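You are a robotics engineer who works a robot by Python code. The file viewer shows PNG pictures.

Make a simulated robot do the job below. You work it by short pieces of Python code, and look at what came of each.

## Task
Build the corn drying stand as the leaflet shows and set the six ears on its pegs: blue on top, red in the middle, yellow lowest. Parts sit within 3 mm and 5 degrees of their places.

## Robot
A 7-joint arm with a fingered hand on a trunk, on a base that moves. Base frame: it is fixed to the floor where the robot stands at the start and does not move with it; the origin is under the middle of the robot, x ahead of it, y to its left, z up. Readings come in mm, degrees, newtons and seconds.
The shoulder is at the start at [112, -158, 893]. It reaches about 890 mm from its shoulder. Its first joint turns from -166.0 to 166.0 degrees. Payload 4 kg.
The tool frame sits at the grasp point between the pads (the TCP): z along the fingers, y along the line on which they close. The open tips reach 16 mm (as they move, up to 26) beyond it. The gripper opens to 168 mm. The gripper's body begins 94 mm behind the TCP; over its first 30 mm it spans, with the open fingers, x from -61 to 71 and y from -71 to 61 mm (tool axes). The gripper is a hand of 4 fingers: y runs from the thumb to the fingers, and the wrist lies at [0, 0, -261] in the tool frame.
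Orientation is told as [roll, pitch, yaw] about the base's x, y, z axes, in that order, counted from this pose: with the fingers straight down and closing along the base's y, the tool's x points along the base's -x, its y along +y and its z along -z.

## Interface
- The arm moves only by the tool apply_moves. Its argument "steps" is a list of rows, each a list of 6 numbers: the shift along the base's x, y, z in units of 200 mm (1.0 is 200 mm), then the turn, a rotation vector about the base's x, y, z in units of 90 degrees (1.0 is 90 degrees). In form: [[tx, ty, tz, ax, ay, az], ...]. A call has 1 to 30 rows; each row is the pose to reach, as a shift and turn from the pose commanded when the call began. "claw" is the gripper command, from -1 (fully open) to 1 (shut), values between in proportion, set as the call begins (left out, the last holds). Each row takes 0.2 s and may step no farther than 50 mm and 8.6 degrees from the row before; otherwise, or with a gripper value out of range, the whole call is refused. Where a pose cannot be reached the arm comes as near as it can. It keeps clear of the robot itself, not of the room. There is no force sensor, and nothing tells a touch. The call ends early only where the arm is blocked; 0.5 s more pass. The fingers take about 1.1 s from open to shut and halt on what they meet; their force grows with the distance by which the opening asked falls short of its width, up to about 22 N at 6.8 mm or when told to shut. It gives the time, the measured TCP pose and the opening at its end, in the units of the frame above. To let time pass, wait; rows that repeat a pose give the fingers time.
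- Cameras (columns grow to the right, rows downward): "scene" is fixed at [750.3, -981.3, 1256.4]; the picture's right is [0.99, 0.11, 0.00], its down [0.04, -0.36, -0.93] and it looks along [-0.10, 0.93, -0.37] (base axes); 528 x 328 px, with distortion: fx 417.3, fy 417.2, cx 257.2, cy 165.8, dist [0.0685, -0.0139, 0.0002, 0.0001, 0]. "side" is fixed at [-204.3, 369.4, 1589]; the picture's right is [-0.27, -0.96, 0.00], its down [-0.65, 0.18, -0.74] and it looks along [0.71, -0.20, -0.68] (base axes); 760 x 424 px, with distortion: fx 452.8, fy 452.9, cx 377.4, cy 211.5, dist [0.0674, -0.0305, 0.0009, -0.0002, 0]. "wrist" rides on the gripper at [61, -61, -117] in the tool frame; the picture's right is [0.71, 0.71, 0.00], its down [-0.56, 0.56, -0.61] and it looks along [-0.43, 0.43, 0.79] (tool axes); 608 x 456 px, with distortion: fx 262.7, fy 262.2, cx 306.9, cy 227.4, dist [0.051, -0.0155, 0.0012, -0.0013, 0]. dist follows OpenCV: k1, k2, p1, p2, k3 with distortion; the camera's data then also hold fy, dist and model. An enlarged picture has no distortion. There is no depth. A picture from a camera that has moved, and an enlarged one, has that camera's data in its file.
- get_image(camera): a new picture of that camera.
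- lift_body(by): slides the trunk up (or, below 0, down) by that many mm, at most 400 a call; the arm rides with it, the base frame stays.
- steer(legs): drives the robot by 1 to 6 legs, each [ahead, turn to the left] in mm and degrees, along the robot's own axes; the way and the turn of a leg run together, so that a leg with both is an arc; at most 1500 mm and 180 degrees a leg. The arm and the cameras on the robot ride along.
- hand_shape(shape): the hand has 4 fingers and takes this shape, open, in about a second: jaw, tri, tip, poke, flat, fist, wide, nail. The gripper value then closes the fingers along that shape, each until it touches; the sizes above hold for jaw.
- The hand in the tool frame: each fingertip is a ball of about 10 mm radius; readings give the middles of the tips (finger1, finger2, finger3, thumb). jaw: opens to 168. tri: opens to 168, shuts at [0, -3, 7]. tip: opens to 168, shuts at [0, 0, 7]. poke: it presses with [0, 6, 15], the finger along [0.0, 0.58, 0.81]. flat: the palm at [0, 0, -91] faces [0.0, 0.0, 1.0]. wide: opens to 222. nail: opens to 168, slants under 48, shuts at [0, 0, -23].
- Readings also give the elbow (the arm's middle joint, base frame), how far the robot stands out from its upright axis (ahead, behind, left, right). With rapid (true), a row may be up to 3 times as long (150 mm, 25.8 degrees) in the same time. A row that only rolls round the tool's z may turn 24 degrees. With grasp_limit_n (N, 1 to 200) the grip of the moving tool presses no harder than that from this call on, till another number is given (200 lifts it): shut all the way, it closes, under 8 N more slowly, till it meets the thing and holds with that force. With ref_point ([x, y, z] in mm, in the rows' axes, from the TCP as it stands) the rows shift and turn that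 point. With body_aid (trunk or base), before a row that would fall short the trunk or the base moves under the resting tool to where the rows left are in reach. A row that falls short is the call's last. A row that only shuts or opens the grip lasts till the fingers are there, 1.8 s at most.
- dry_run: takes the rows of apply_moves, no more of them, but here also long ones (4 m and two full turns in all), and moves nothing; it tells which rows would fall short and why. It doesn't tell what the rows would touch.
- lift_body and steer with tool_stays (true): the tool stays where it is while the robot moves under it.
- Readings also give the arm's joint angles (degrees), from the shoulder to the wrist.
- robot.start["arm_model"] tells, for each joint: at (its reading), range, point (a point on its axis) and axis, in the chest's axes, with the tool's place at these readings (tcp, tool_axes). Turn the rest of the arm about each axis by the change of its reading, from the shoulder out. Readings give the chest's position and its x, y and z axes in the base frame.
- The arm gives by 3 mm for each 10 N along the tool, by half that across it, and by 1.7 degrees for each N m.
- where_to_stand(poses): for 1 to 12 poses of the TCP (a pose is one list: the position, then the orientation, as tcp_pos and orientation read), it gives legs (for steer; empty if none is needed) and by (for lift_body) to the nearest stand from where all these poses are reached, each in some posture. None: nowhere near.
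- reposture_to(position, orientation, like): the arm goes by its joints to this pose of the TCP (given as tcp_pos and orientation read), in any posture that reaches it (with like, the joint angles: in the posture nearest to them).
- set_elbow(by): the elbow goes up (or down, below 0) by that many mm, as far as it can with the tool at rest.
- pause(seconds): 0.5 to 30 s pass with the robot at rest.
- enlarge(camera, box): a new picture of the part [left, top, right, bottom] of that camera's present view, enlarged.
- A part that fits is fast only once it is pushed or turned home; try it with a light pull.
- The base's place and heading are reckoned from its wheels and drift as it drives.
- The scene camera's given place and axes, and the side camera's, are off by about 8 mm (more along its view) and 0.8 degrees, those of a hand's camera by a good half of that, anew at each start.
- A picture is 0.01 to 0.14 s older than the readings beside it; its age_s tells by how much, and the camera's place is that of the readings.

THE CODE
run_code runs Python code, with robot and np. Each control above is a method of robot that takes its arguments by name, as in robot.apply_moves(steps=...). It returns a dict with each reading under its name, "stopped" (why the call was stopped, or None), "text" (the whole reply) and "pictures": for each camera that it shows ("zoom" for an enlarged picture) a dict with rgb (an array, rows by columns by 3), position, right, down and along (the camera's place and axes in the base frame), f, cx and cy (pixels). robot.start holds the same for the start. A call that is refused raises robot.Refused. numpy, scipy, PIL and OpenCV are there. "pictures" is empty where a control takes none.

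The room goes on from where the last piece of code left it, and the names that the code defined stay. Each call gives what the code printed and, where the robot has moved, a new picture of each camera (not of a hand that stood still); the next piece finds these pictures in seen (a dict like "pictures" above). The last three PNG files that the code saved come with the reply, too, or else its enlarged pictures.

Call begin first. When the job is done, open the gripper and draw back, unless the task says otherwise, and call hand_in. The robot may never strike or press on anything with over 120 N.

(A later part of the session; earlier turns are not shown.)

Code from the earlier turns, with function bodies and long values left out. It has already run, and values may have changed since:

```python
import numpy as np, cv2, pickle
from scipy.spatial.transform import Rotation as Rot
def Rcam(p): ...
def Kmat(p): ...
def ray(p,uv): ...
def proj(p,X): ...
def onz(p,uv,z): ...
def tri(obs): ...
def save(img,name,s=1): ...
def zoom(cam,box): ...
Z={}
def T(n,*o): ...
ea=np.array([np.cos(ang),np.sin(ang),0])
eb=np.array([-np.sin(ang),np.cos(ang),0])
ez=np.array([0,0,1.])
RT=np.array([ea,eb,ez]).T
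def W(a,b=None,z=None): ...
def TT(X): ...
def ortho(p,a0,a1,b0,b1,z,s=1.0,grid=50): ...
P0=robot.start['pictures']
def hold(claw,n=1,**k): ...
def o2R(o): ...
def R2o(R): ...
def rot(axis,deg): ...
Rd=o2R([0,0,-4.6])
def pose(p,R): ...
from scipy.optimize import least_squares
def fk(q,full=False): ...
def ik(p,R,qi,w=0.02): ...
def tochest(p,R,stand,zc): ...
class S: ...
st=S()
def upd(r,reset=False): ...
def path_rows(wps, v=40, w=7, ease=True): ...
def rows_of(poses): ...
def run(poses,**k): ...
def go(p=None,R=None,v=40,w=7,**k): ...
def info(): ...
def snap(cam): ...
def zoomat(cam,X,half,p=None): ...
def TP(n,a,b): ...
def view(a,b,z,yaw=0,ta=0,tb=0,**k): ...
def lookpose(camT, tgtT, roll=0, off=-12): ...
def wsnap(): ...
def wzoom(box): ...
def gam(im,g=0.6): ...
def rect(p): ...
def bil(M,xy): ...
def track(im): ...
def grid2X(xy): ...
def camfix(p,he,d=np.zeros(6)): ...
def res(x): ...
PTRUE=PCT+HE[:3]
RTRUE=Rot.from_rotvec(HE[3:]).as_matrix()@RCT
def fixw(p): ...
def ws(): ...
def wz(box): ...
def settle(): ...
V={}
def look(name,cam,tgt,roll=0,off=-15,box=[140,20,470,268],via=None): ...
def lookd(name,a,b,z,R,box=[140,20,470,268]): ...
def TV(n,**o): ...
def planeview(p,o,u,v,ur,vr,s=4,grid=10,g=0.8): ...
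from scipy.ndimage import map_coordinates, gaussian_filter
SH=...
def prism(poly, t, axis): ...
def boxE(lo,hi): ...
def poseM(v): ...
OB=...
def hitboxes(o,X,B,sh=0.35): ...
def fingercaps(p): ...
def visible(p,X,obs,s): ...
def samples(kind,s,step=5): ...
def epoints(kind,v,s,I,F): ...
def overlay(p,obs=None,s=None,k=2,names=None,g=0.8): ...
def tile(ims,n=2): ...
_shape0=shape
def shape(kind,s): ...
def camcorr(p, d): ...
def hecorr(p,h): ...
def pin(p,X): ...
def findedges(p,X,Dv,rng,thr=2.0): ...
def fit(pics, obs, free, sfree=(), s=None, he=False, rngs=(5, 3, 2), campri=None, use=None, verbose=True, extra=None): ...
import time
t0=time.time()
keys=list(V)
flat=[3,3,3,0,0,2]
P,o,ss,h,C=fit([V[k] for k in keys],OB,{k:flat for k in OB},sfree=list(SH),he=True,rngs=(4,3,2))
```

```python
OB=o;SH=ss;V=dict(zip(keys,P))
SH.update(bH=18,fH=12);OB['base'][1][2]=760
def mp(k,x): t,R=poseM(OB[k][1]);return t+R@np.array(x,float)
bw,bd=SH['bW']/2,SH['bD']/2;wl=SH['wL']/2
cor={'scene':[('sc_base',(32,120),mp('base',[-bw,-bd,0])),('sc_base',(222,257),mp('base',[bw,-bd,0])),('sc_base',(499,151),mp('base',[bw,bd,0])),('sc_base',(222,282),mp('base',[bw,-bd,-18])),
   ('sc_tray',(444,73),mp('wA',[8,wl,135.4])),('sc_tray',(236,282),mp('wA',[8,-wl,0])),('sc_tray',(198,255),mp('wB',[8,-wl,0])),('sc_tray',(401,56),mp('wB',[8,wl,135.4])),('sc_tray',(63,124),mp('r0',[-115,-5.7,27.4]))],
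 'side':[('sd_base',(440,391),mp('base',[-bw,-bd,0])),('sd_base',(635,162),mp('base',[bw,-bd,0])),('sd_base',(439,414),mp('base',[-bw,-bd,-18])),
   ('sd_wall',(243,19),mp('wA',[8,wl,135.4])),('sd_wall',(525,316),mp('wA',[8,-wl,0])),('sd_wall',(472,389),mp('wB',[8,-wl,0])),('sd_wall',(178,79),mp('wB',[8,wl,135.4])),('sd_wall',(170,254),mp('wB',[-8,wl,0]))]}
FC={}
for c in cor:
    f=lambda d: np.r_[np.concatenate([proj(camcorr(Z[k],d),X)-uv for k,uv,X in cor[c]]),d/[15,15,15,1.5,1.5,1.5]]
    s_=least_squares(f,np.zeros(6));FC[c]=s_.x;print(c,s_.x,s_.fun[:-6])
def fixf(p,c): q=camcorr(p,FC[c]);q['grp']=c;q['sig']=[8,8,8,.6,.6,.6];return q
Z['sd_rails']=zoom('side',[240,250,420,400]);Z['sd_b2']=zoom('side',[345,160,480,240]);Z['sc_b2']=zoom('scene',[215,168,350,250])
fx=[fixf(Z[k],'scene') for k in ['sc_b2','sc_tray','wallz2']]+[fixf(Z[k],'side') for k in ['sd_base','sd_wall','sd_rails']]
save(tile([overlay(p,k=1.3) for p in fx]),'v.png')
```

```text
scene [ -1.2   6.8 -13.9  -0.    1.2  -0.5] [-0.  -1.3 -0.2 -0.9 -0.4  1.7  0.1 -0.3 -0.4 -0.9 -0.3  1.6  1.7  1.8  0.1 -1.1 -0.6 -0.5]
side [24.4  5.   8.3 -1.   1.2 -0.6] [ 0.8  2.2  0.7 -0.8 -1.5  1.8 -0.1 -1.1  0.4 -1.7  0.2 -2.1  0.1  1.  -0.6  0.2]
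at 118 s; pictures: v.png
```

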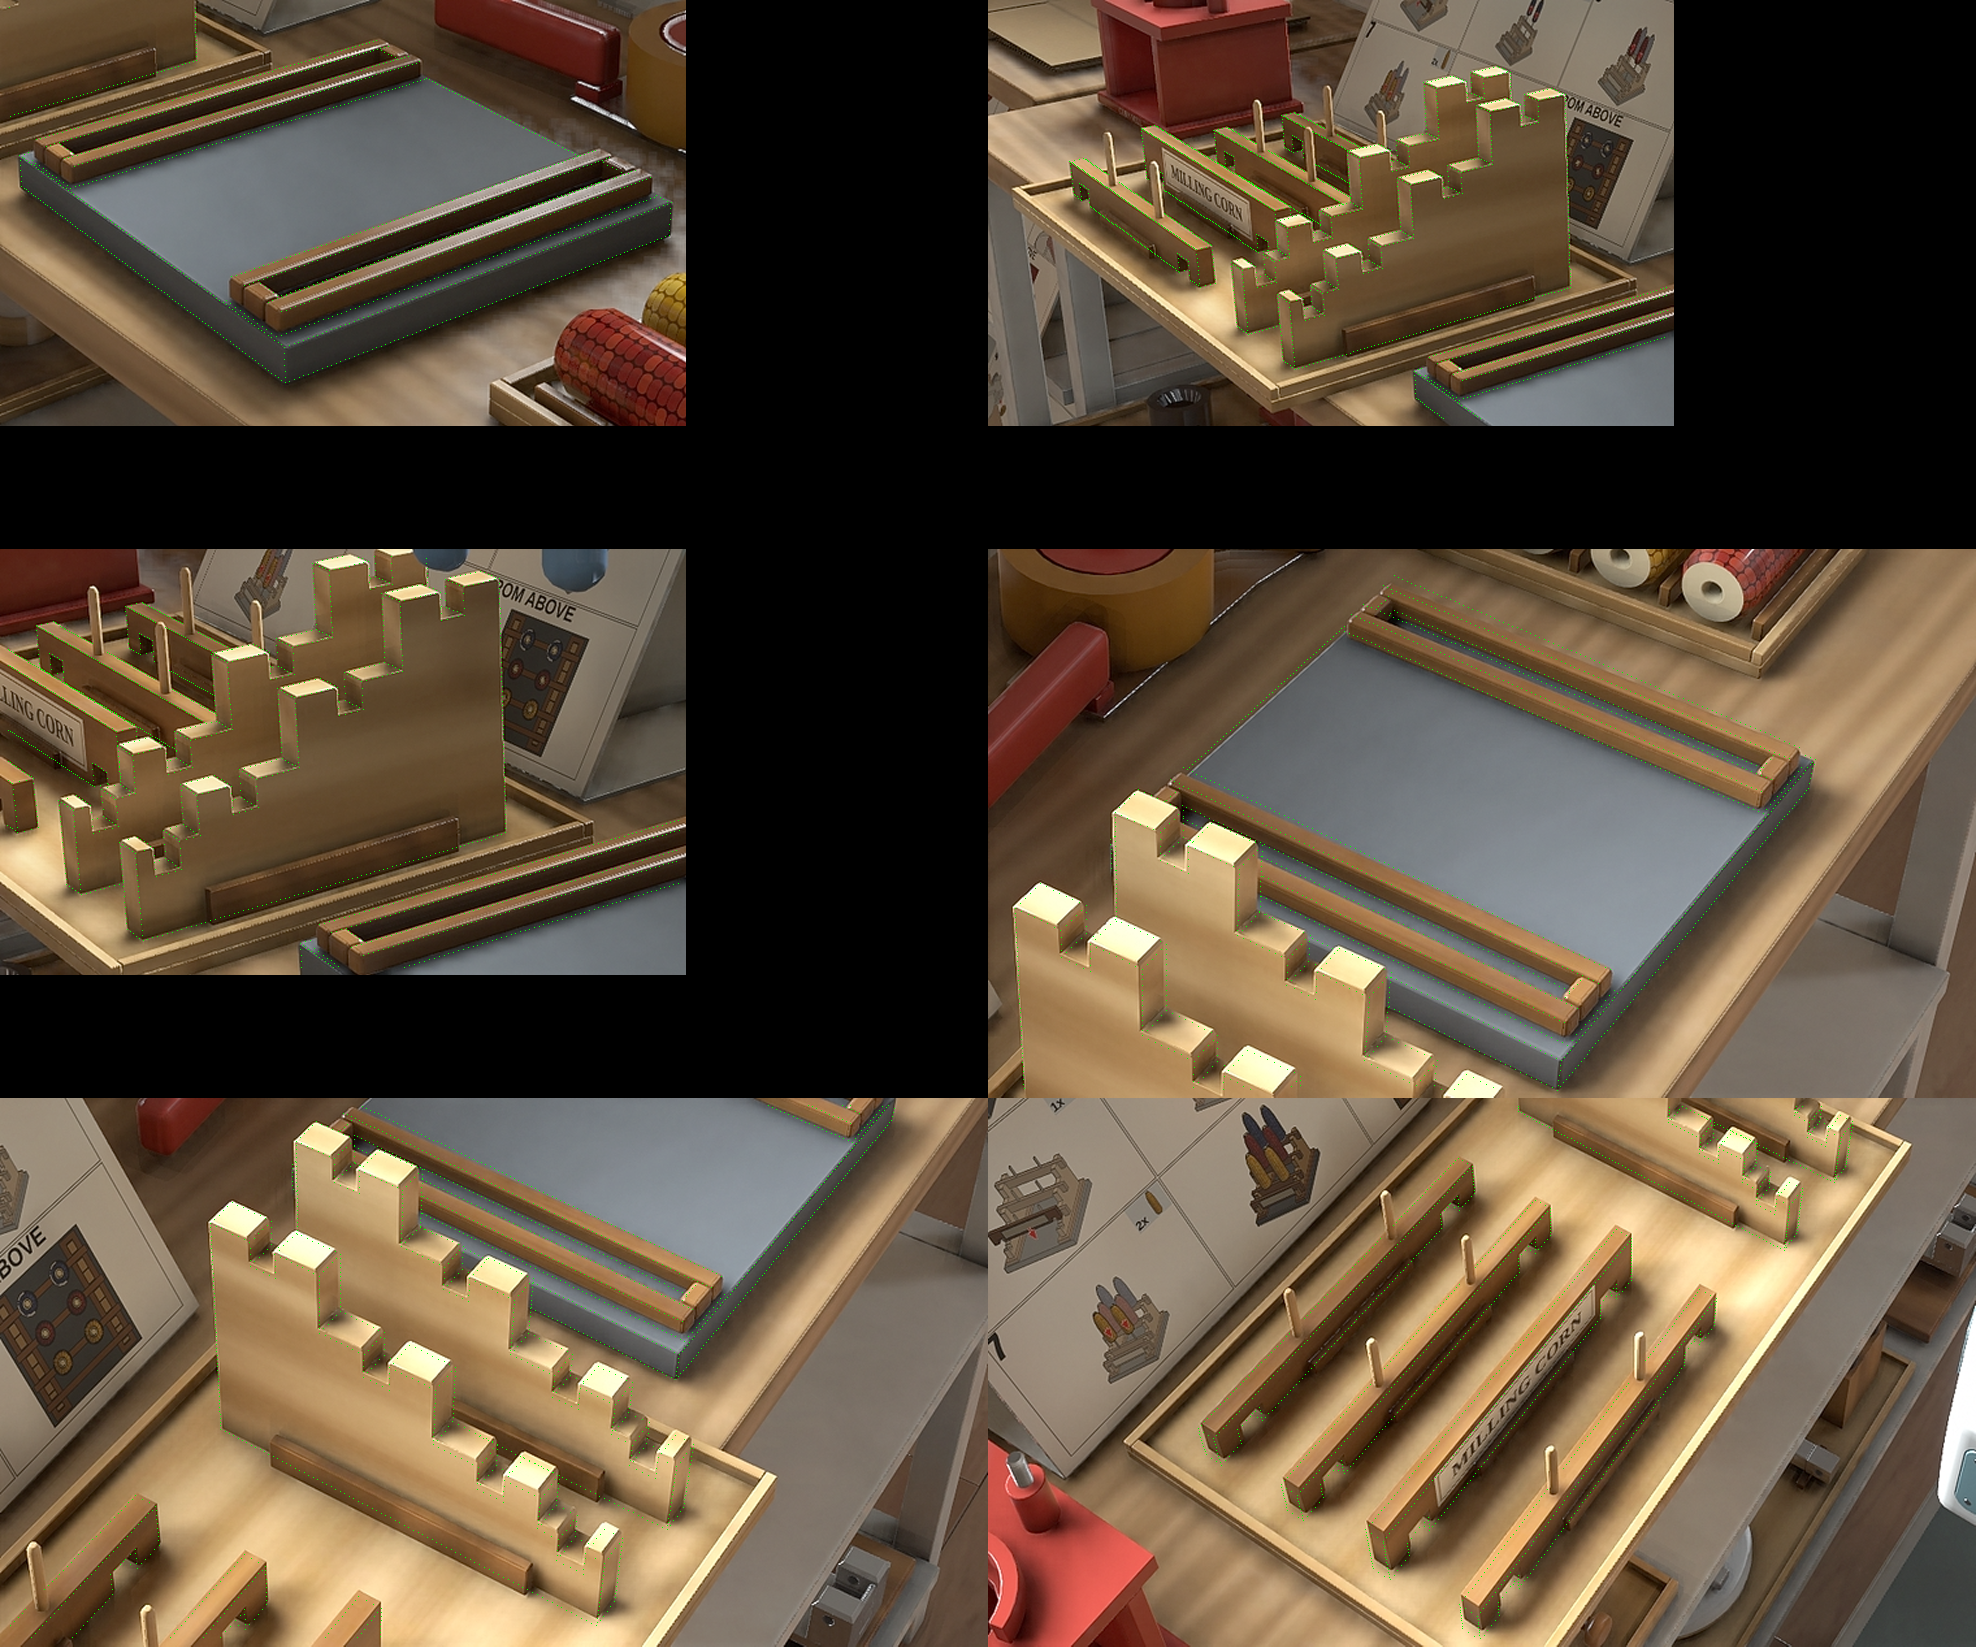

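```python
def applyhe(h):
    global PTRUE,RTRUE
    PTRUE=PTRUE+h[:3];RTRUE=Rot.from_rotvec(np.radians(h[3:])).as_matrix()@RTRUE
applyhe(h)
t0=time.time()
P,o,ss,h,C=fit([V[k] for k in keys]+fx,OB,{k:flat for k in OB},sfree=[k for k in SH if k not in('pa','pH')],he=True,rngs=(4,2.5,2))
print(time.time()-t0)
save(tile([overlay(p,o,ss,k=1.3) for p in P[-6:]]),'v.png')
```

```text
base [133.85, 105.45, 761.66, 0.0, 0.0, -0.86] sd [0.32, 0.34, 0.88, 0.0, 0.0, 0.07] n 1861 med 0.27
wA [-68.45, 49.96, 746.36, 0.0, 0.0, 0.7] sd [0.25, 0.26, 0.89, 0.0, 0.0, 0.08] n 1625 med 0.32
wB [-133.68, 49.11, 746.4, 0.0, 0.0, 0.74] sd [0.27, 0.27, 0.89, 0.0, 0.0, 0.08] n 1549 med 0.31
r0 [-328.02, -43.69, 746.77, 0.0, 0.0, 0.77] sd [0.44, 0.41, 0.9, 0.0, 0.0, 0.08] n 378 med 0.3
sg [-328.96, 16.04, 746.94, 0.0, 0.0, 0.77] sd [0.41, 0.39, 0.94, 0.0, 0.0, 0.08] n 481 med 0.25
r2 [-329.71, 76.23, 746.94, 0.0, 0.0, 0.77] sd [0.4, 0.41, 0.9, 0.0, 0.0, 0.09] n 453 med 0.21
r3 [-330.46, 136.36, 746.92, 0.0, 0.0, 0.74] sd [0.41, 0.43, 0.91, 0.0, 0.0, 0.1] n 351 med 0.19
{'wL': 205.81, 'wT': 16.1, 'n0': 15.66, 'n1': 57.78, 'n2': 117.8, 'n3': 177.88, 'nw': 13.64, 'nd': 14.53, 's1': 33.06, 's2': 88.04, 's3': 148.17, 'h0': 44.57, 'h1': 64.56, 'h2': 99.62, 'h3': 134.72, 'rL': 230.25, 'rT': 11.44, 'rH': 27.53, 'sH': 41.59, 'rn': 90.3, 'rnw': 17.49, 'rnd': 13.59, 'snd': 13.69, 'bW': 238.77, 'bD': 234.21, 'bH': 20.59, 'sa': 90.22, 'sw': 17.12, 'sl': 207.8, 'fw': 11.4, 'fe': 11.6, 'fH': 10.14}
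he [0.32, -0.26, 0.27, -0.01, -0.05, -0.03] [0.4, 0.38, 0.92, 0.06, 0.06, 0.08]
 cam 0 [0.04, 0.02, -0.0, -0.02, 0.03, 0.01]
 cam 1 [0.07, -0.03, -0.21, 0.0, -0.01, 0.02]
 cam 2 [-0.09, 0.15, 0.02, -0.03, -0.03, 0.01]
 cam 3 [0.09, -0.01, -0.0, -0.01, 0.01, 0.04]
 cam 4 [-0.01, 0.04, -0.17, 0.01, 0.01, -0.02]
 cam 5 [0.18, 0.13, -0.13, 0.01, 0.07, -0.01]
 cam 6 [-0.23, -0.21, 0.13, -0.03, 0.03, 0.0]
 cam 7 [0.08, -0.06, 0.2, -0.02, -0.0, -0.03]
 cam 8 [-0.06, 0.01, 0.18, 0.0, 0.01, -0.01]
 cam scene [2.82, 1.35, -1.61, 0.01, 0.11, 0.09]
 cam side [-21.53, -5.27, -10.47, 0.4, -1.19, 0.07]
47.265647649765015
at 118 s; pictures: v.png
```

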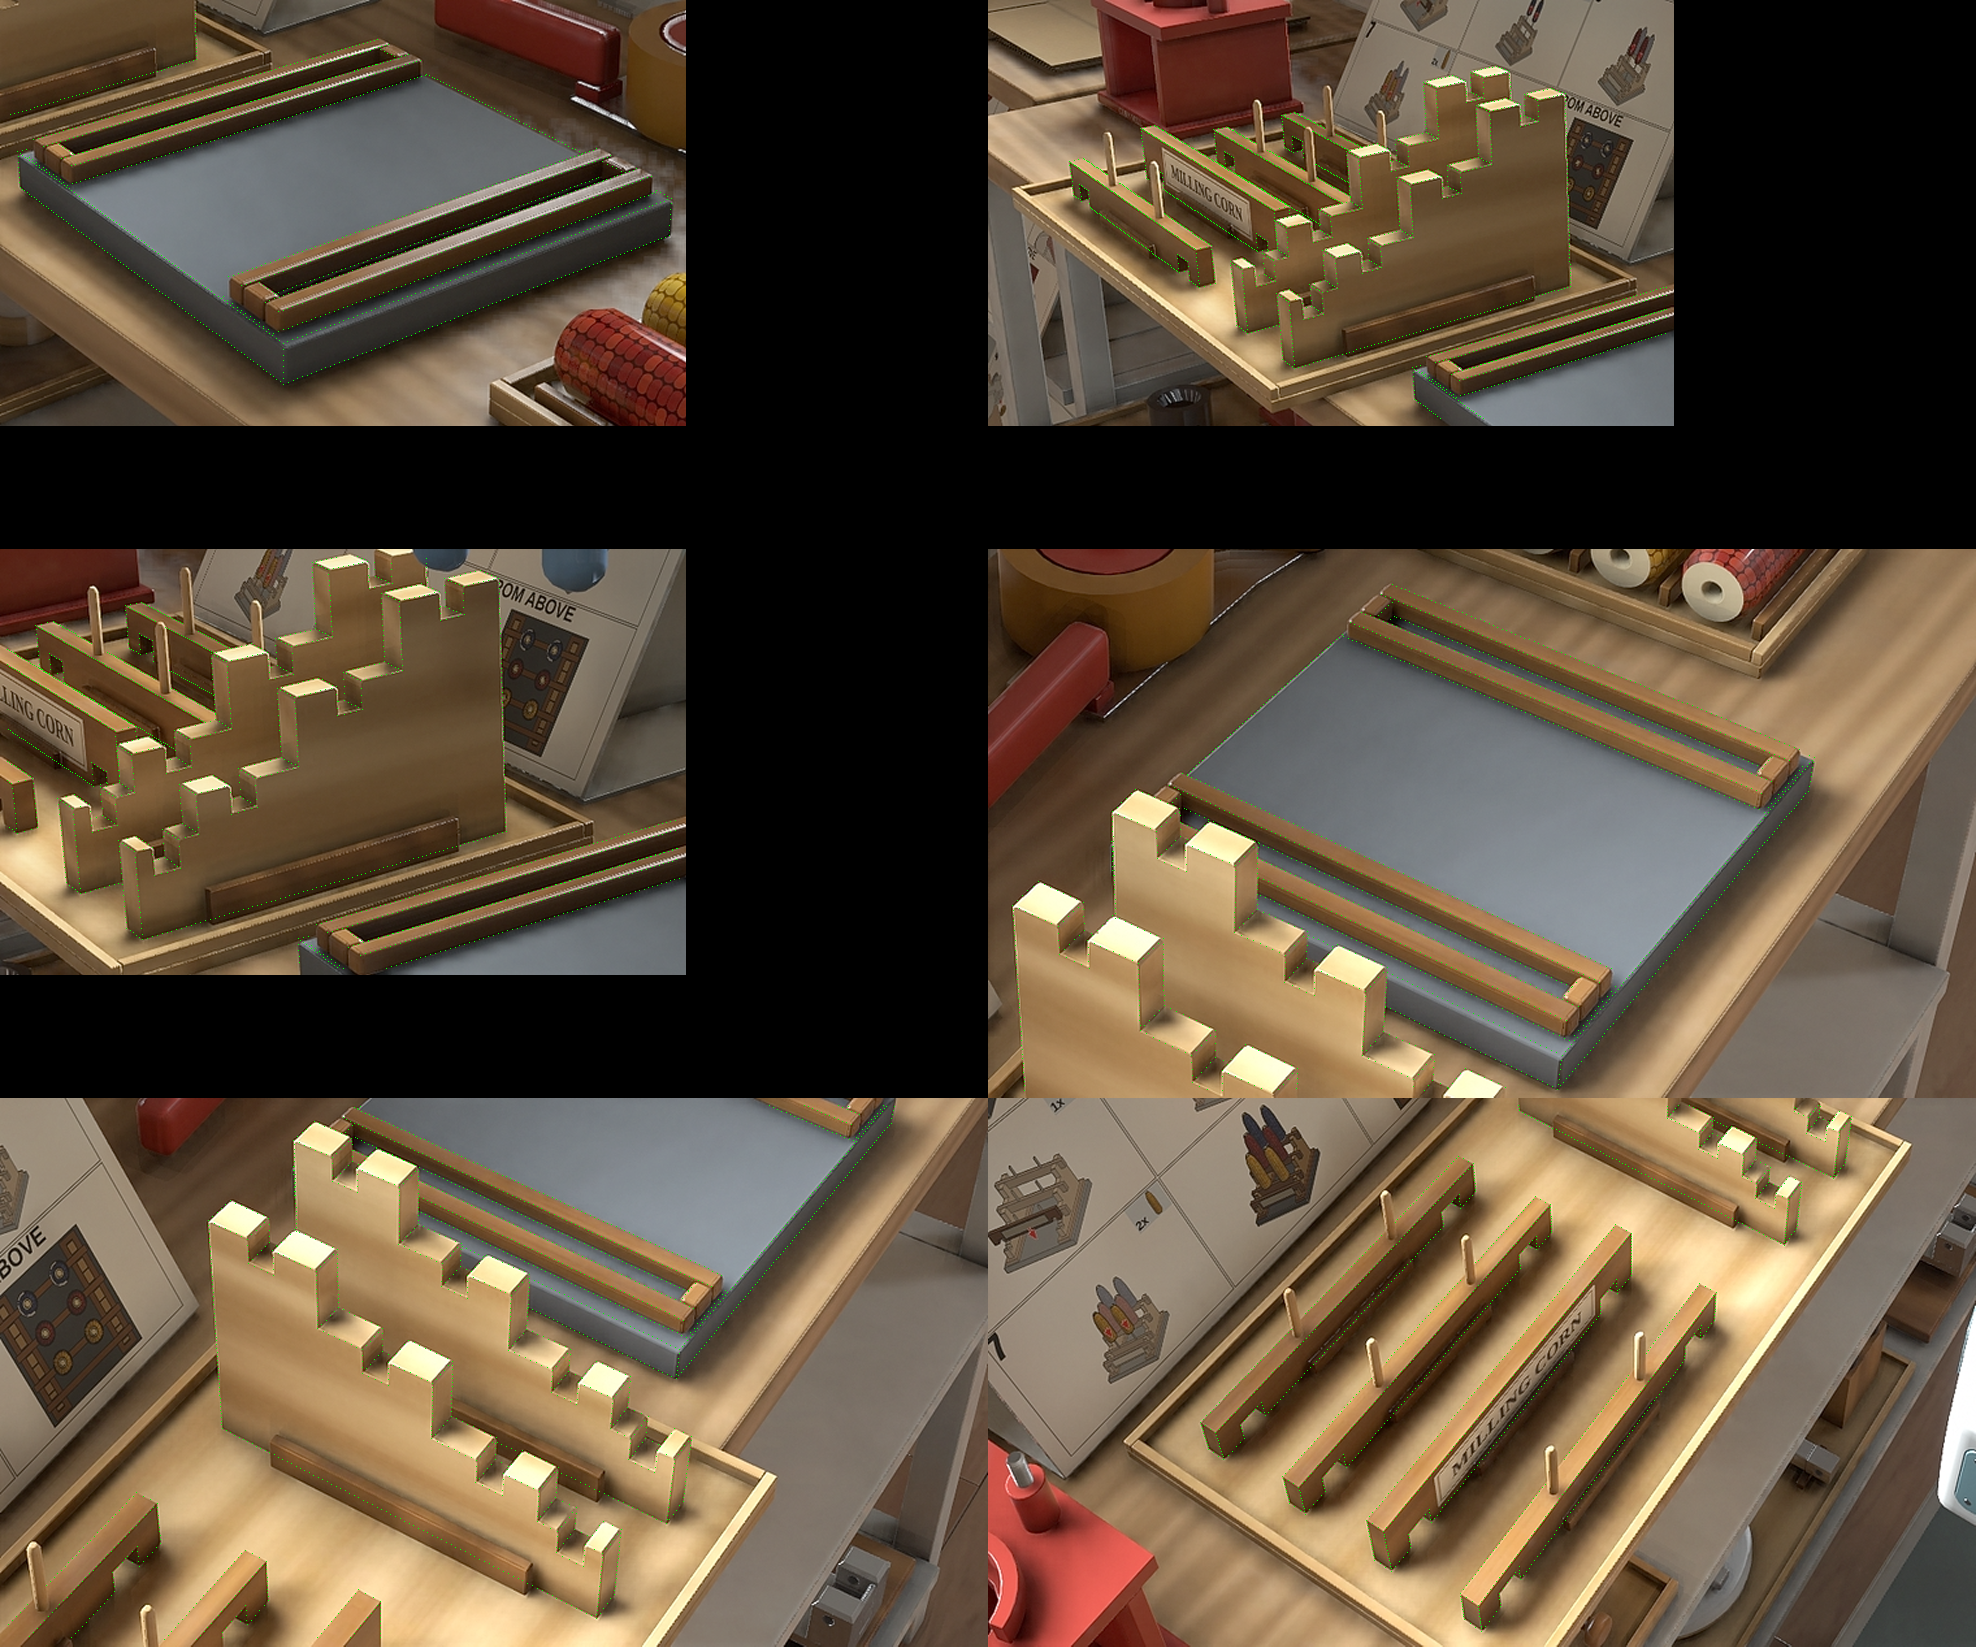

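```python
OB=o;SH=ss;V=dict(zip(keys,P[:9]));applyhe(h)
for c,d in zip(['scene','side'],C[-2:]):
    FC[c]=np.r_[FC[c][:3]+d[:3],np.degrees((Rot.from_rotvec(np.radians(d[3:]))*Rot.from_rotvec(np.radians(FC[c][3:]))).as_rotvec())]
def fixf(p,c): q=camcorr(p,FC[c]);q['grp']=c;q['sig']=[.3,.3,.3,.02,.02,.02];return q
PF={c:fixf(P0[c],c) for c in FC}
def fz(c,X,half): return fixf(zoomat(c,X,half,PF[c]),c)
def wsnap():
    p=snap('wrist');p['tp']=st.p.copy();p['tR']=st.R.copy();p['tips']=st.r['fingertips'];return p
def wzoom(box):
    p=zoom('wrist',box);p['tp']=st.p.copy();p['tR']=st.R.copy();p['tips']=st.r['fingertips'];return p
def fingercaps(p):
    if 'tp' not in p: return []
    C=[]
    for k,t in enumerate(p.get('tips',[[94,0,7],[0,94,7],[-94,0,7],[0,-94,7]])):
        t=np.array(t,float);d=np.array([[1,0,0],[0,1,0],[-1,0,0],[0,-1,0]][k],float)
        b=d*40+[0,0,-78];r=t@d;v=np.array([r-40,t[2]+78]);D=np.linalg.norm(v);l1,l2=48,45
        x=min((D*D+l1*l1-l2*l2)/(2*D),l1);h=np.sqrt(l1*l1-x*x);v/=D;kk=np.array([40,-78])+v*x+np.array([v[1],-v[0]])*h
        kn=d*kk[0]+[0,0,kk[1]]
        C+=[(b,kn,16),(kn,t,15)]
    C.append((np.array([0,0,-125.]),np.array([0,0,-126.]),52))
    return [(p['tp']+p['tR']@a,p['tp']+p['tR']@b,r) for a,b,r in C]
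st.cp=st.cp+RT@np.array([-1.1,-1.6,0.1])
def cl(radial): return 1-(radial-10)*2/168
Rw=rot(ez,-90+OB['wA'][1][5])@Rd
go(W(60,70,990),Rd)
gp=mp('wA',[0,17,88])
go(gp+[0,0,110],Rw,claw=cl(36));settle();info();print(st.r['fingertips'])
go(gp+[0,0,70],Rw);settle();info();print(st.r['fingertips'])
a=wz([100,0,510,308]);b=fz('scene',gp+[0,0,30],45);c=fz('side',gp+[0,0,30],45)
save(tile([overlay(x,k=1.2) for x in(a,b,c)]),'v.png')
```

```text
tcpT [-68.4  66.2 944.8] err [ 0.3 -0.7  0.4] rot err [ 0.1 -0.2  0. ] w 25.1 q [35.0, -52.4, -8.2, 130.8, 0.5, 57.5, 59.8] chest z 1064.9
[[22.7, 0.1, 7.4], [-0.3, 23.1, 7.3], [-23.5, -0.2, 6.6], [0.6, -23.1, 7.5]]
tcpT [-70.2  65.3 905. ] err [-1.6 -1.7  0.6] rot err [0.  0.  0.1] w 25.1 q [34.7, -51.8, -3.6, 135.2, -0.1, 48.3, 60.0] chest z 1064.9
[[22.7, 0.1, 7.4], [-0.3, 23.1, 7.3], [-23.5, -0.2, 6.6], [0.6, -23.1, 7.5]]
at 126 s; pictures: scene, wrist, side, v.png
```

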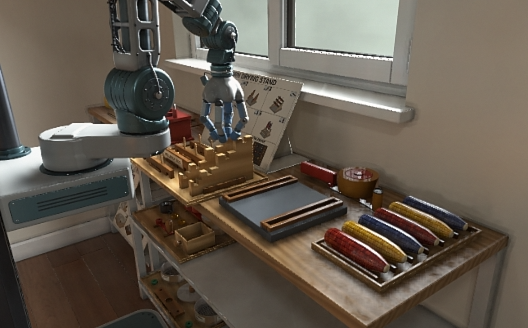

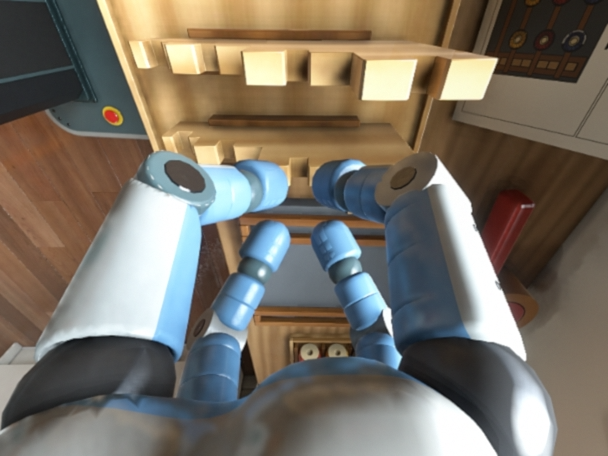

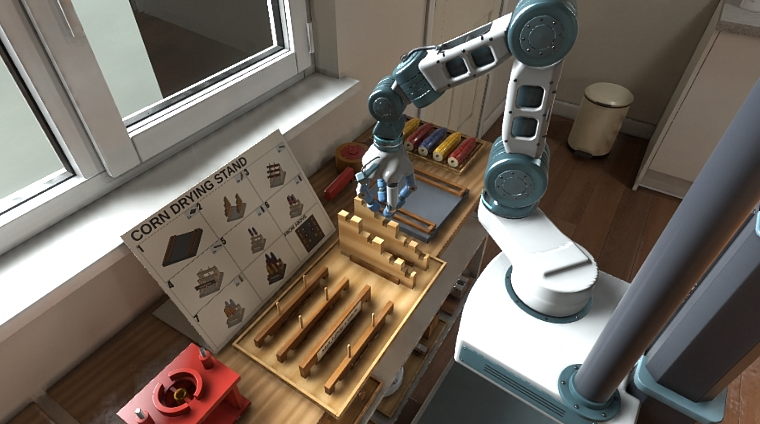

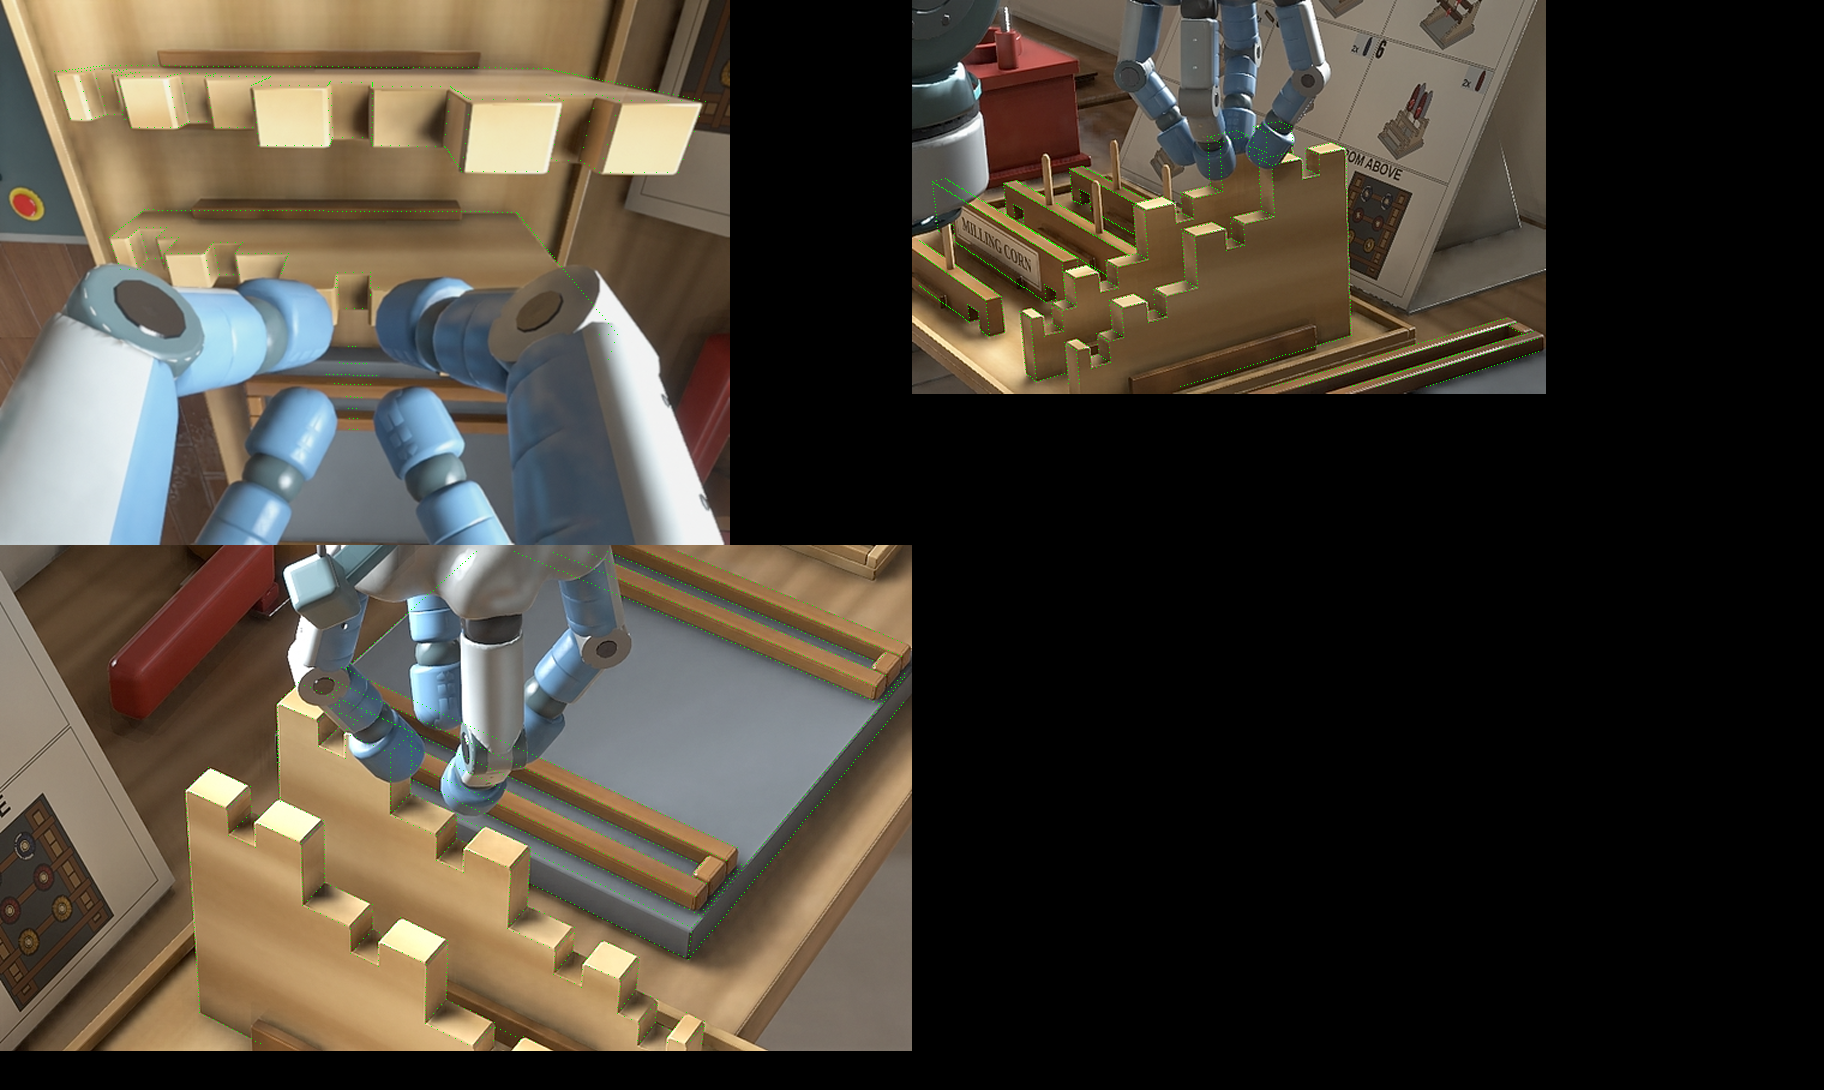

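```python
def cl(radial): return 1-(radial-10)*2/84
hold_=lambda claw,n=3,**k: upd(robot.apply_moves(steps=[[0]*6]*n,claw=claw,**k))
hold_(cl(36));settle();print(st.r['fingertips'],st.r['gripper_width'])
def drawtips(p,im,k):
    for t in p['tips']:
        X=p['tp']+p['tR']@np.array(t);u=(proj(p,X)+.5)*k-.5;rr=10*p['f']*k/((X-p['position'])@p['along'])
        cv2.circle(im,(int(u[0]),int(u[1])),int(rr),(255,0,0),1)
    return im
a=wz([180,100,440,295]);i1=drawtips(a,overlay(a,k=1.3),1.3)
go(gp+[0,0,25],Rw,v=15);settle();info()
a=wz([180,100,440,295]);i2=drawtips(a,overlay(a,k=1.3),1.3)
save(tile([i1,i2,fz('scene',gp+[0,0,30],35)['rgb'],fz('side',gp+[0,0,30],35)['rgb']]),'v.png')
```

```text
[[36.3, -0.5, 6.5], [0.3, 36.3, 7.4], [-36.3, 0.3, 7.4], [0.1, -35.0, 6.6]] 50.5
tcpT [-69.5  66.  858.2] err [-0.9 -1.  -1.2] rot err [0.  0.  0.1] w 50.7 q [34.2, -50.9, 3.4, 138.6, -0.1, 37.9, 59.6] chest z 1064.9
at 130 s; pictures: scene, wrist, side, v.png
```

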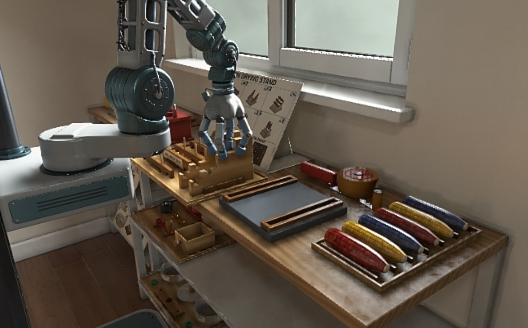

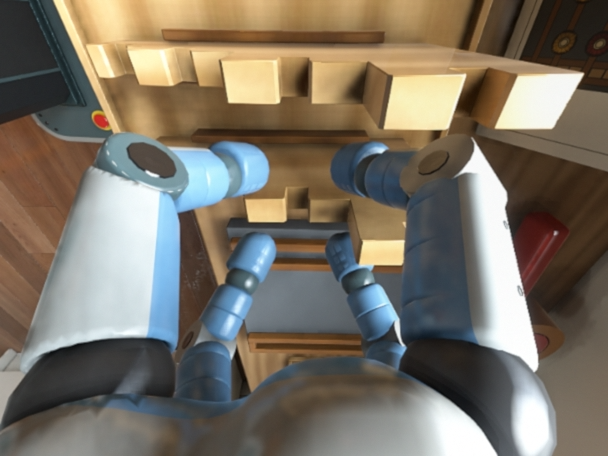

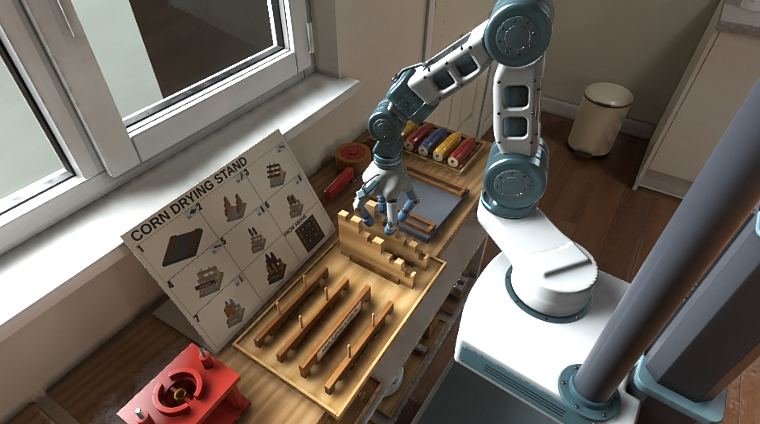

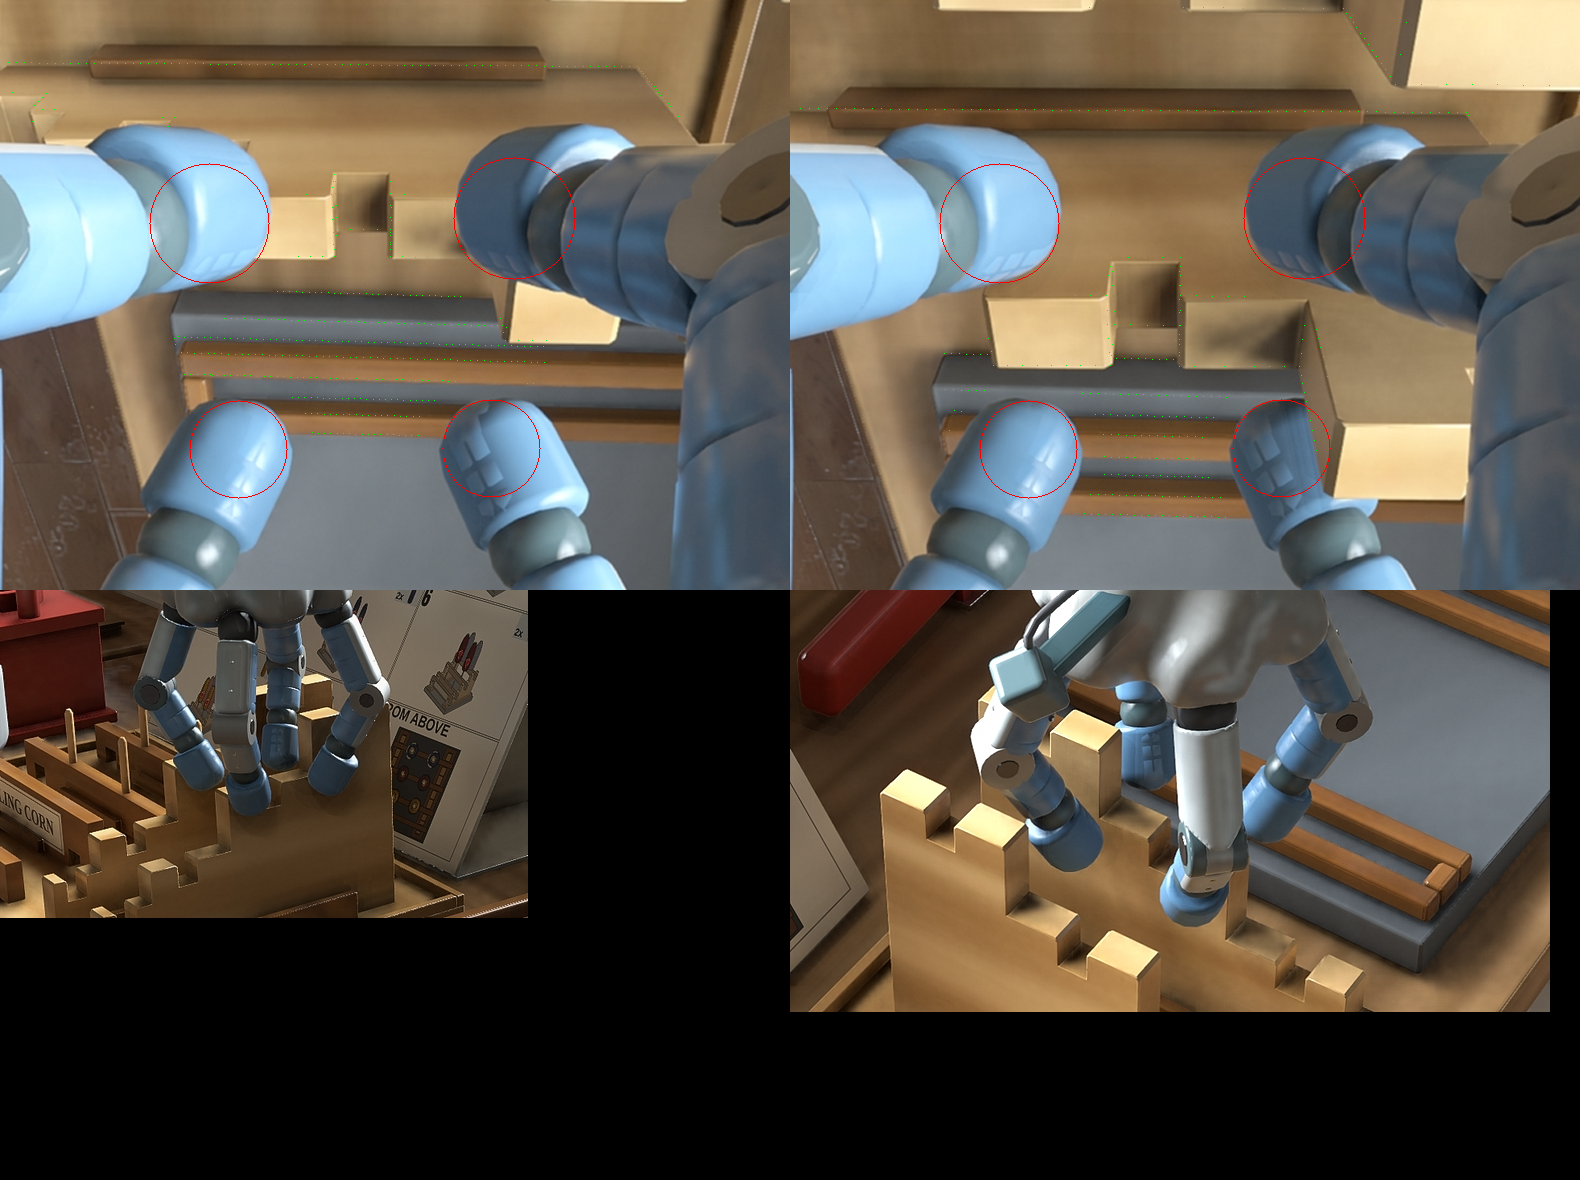

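```python
st.cp=st.cp+RT@np.array([-0.7,-0.9,0])
go(gp,Rw,v=10);settle();info()
hold_(1,n=6,grasp_limit_n=20);settle();info();print(st.r['fingertips'])
go(gp+[0,0,5],v=3);settle();info();print(st.r['fingertips'])
def pics3(X,wbox=[100,0,510,308],hs=38,hd=50):
    return [wz(wbox),fz('scene',X,hs),fz('side',X,hd)]
OB0={k:[v[0],v[1].copy()] for k,v in OB.items()}
OB['wA'][1][2]+=4.5
ps=pics3(mp('wA',[0,0,65]))
P,o,_,_,C=fit(ps,OB,{'wA':[3,3,3,2,2,2]},use=['wA','wB','base'],rngs=(5,3,2))
save(tile([overlay(x,o,k=1.2) for x in P]),'v.png')
```

```text
tcpT [-68.7  67.1 834.5] err [-0.   0.2  0.1] rot err [-0.1  0.1  0.1] w 50.7 q [33.9, -50.2, 8.4, 139.5, -0.1, 32.1, 59.2] chest z 1064.9
tcpT [-68.7  67.3 834. ] err [-0.   0.3 -0.4] rot err [-0.1  0.1  0.1] w 23.9 q [33.8, -50.2, 8.5, 139.5, -0.1, 32.0, 59.2] chest z 1064.9
[[18.9, 0.0, 5.3], [1.1, 20.9, 6.3], [-21.3, -0.2, 6.5], [-0.6, -19.1, 6.6]]
tcpT [-69.6  69.  838.2] err [-1.   2.  -1.2] rot err [-0.1  0.1  0.1] w 23.2 q [33.8, -50.2, 7.6, 139.4, -0.1, 33.1, 59.2] chest z 1064.9
[[18.9, 0.0, 5.3], [1.1, 20.9, 6.3], [-21.3, -0.2, 6.5], [-0.6, -19.1, 6.6]]
wA [-68.7, 49.54, 751.75, -0.38, 0.77, 1.39] sd [0.29, 0.13, 0.12, 0.08, 0.21, 0.12] n 454 med 0.41
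 cam 0 [-0.09, -0.65, 0.35, 0.0, 0.03, 0.03]
 cam scene [-0.0, -0.05, -0.01, -0.0, 0.0, 0.0]
 cam side [0.07, -0.02, -0.08, 0.0, -0.0, 0.0]
at 136 s; pictures: scene, wrist, side, v.png
```

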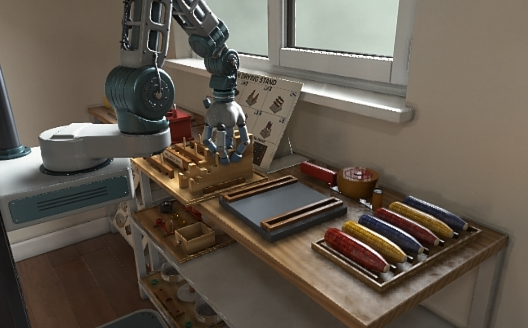

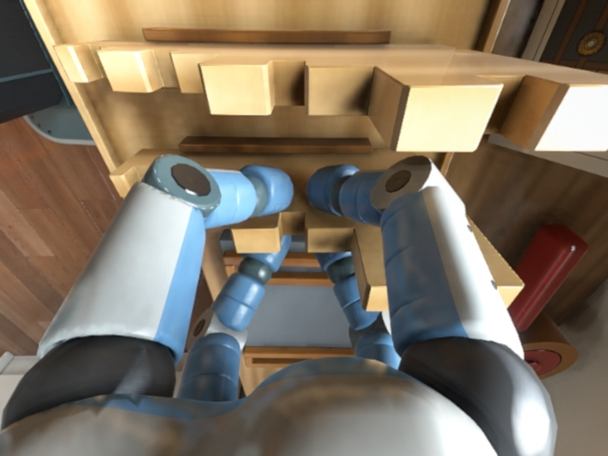

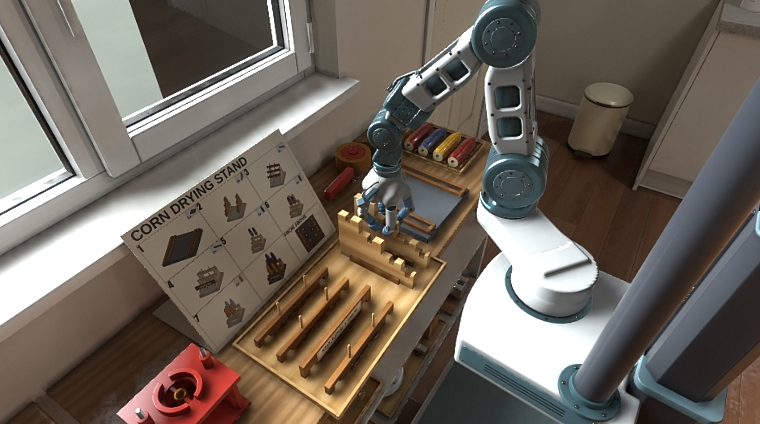

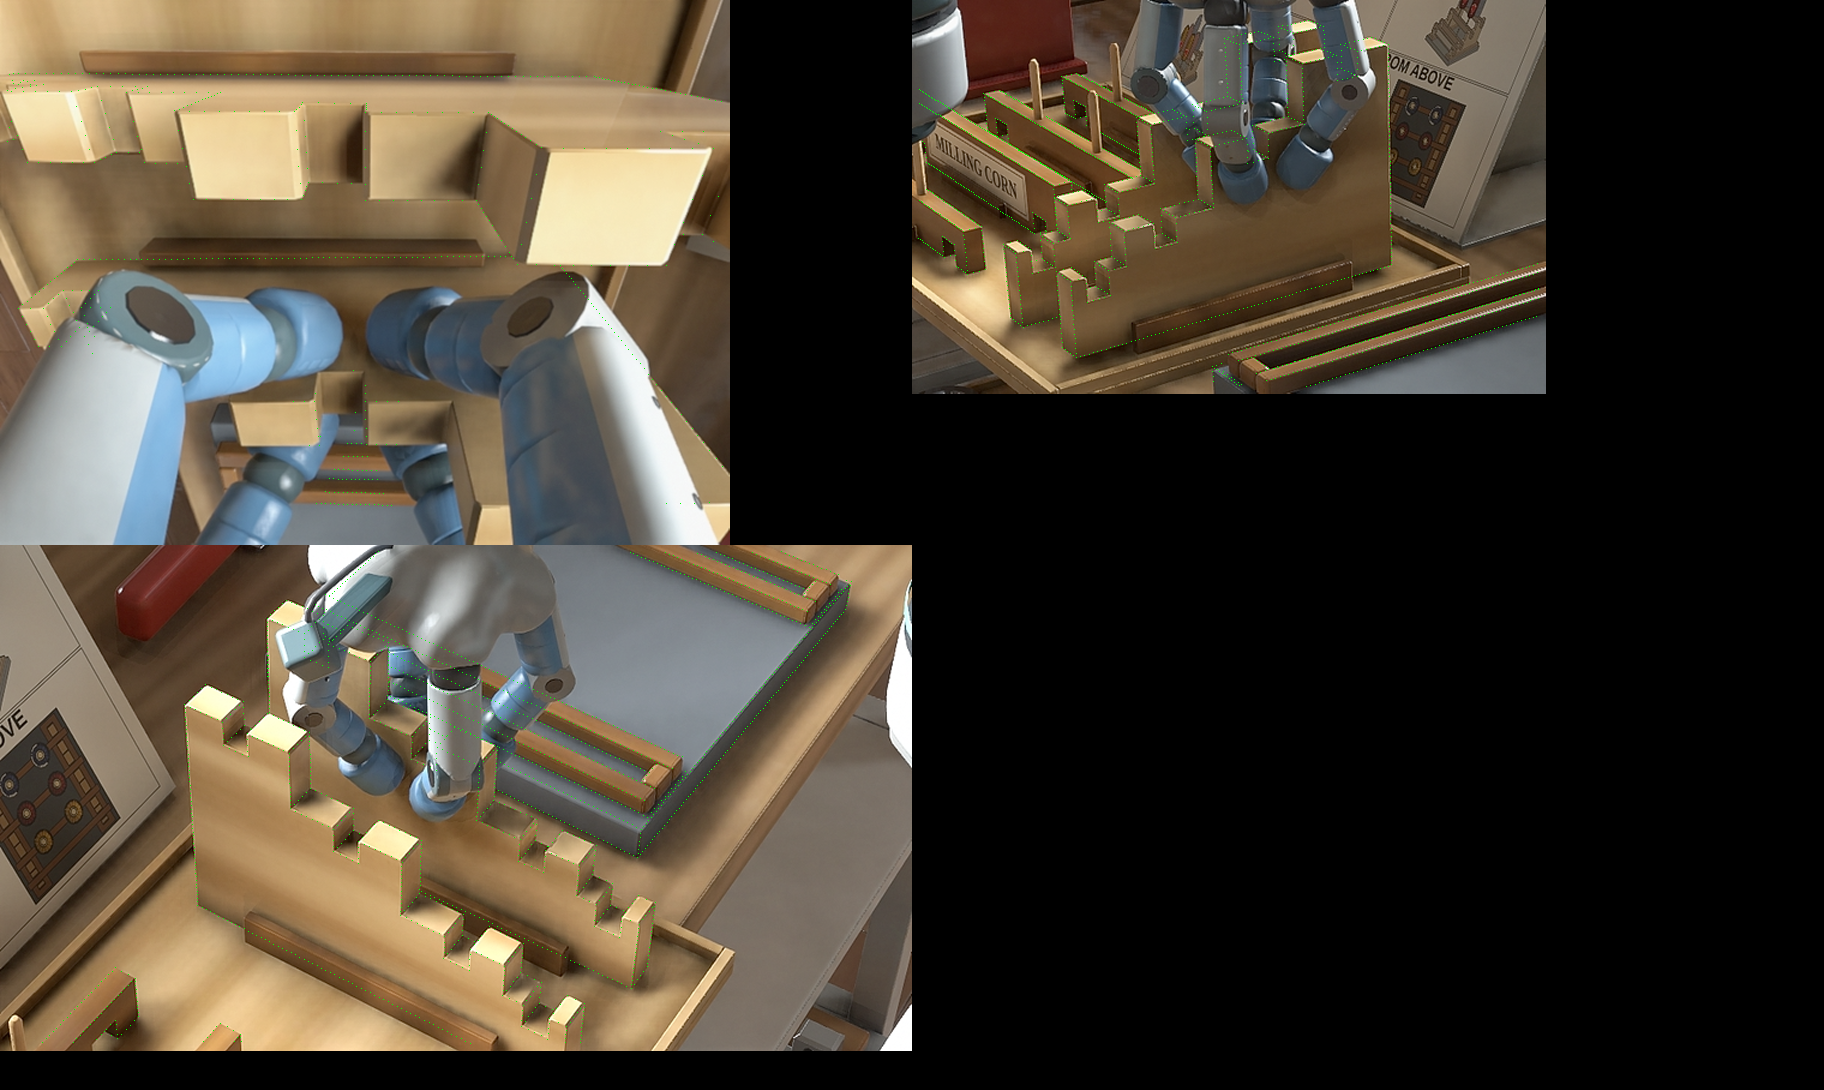

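```python
def toV(t,R): return np.r_[TT(t),np.degrees(Rot.from_matrix(RT.T@R).as_rotvec())]
class HD: pass
def sethold(name,v):
    t,R=poseM(v);HD.name=name;HD.t=st.cR.T@(t-st.cp);HD.R=st.cR.T@R;OB[name][1]=np.array(v)
def predict(): OB[HD.name][1]=toV(st.cp+st.cR@HD.t,st.cR@HD.R);return OB[HD.name][1]
def toolfor(t,R): Rt=R@HD.R.T;return t-Rt@HD.t,Rt
def rel(name,tgt):
    t,R=poseM(OB[name][1]);t0,R0_=tgt
    return np.r_[R0_.T@(t-t0),np.degrees(Rot.from_matrix(R0_.T@R).as_rotvec())]
def basepose(x): t,R=poseM(OB['base'][1]);return t+R@np.array(x,float),R
def place(tgt,dz,v=30,d=(0,0,0),**k):
    go(*toolfor(tgt[0]+tgt[1]@(np.array(d,float)+[0,0,dz]),tgt[1]),v=v,**k);settle();predict()
def measure(tgt,Xl,use,wbox=[100,0,510,308],hs=42,hd=48,show=True,sig=[3,3,3,2,2,2],rngs=(6,3,2),k=1.2,cams='wsd',fr=None):
    n=HD.name;predict();X=mp(n,Xl)
    ps=([wz(wbox)] if 'w' in cams else [])+([fz('scene',X,hs)] if 's' in cams else [])+([fz('side',X,hd)] if 'd' in cams else [])
    for p in ps:
        if 'tp' not in p: p['hand']=(st.p.copy(),st.R.copy(),st.r['fingertips'])
    P,o,_,_,C=fit(ps,OB,{n:sig,**(fr or {})},use=[n]+use,rngs=rngs)
    for kk in (fr or {}): OB[kk]=o[kk]
    sethold(n,o[n][1]);print('REL',np.round(rel(n,tgt),2).tolist())
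    if show: save(tile([overlay(x,o,k=k*(1.4 if x['rgb'].shape[1]<560 else 1)) for x in P]),'v.png')
    return P
_fc0=fingercaps
def fingercaps(p):
    if 'hand' in p:
        h=p['hand'];C=_fc0({'tp':h[0],'tR':h[1],'tips':h[2]});cam=h[0]+h[1]@np.array([64,-64,-122.])
        return C+[(cam,h[0]+h[1]@np.array([20,-20,-130.]),19),(h[0]-h[1][:,2]*140,h[0]-h[1][:,2]*270,42)]
    return _fc0(p)
sethold('wA',o['wA'][1])
go(gp+[0,0,25],v=6);go(gp+[0,0,65],v=15)
tgt=basepose([SH['sa'],0,0])
place(tgt,50,v=25);place(tgt,20,v=12);info();print(st.r['fingertips'])
P=measure(tgt,[0,0,45],['base'])
```

```text
tcpT [224.  120.6 869.1] err [ 0.4 -0.3 -0.3] rot err [-0.2 -0.1  0.1] w 22.4 q [57.3, -32.2, 26.0, 103.4, 1.1, 50.0, 18.9] chest z 1065.0
[[18.9, 0.0, 5.3], [1.1, 20.9, 6.3], [-21.2, 0.2, 5.8], [-0.6, -19.1, 6.6]]
wA [226.45, 104.08, 782.82, 0.17, -0.96, -0.72] sd [0.17, 0.18, 0.13, 0.08, 0.13, 0.09] n 386 med 0.28
 cam 0 [0.34, -0.14, 0.14, 0.01, -0.03, 0.07]
 cam scene [-0.07, 0.06, 0.01, -0.0, 0.0, 0.0]
 cam side [0.06, -0.05, -0.03, -0.0, -0.0, -0.0]
REL [2.39, 0.02, 21.16, 0.18, -0.96, 0.14]
at 145 s; pictures: scene, wrist, side, v.png
```

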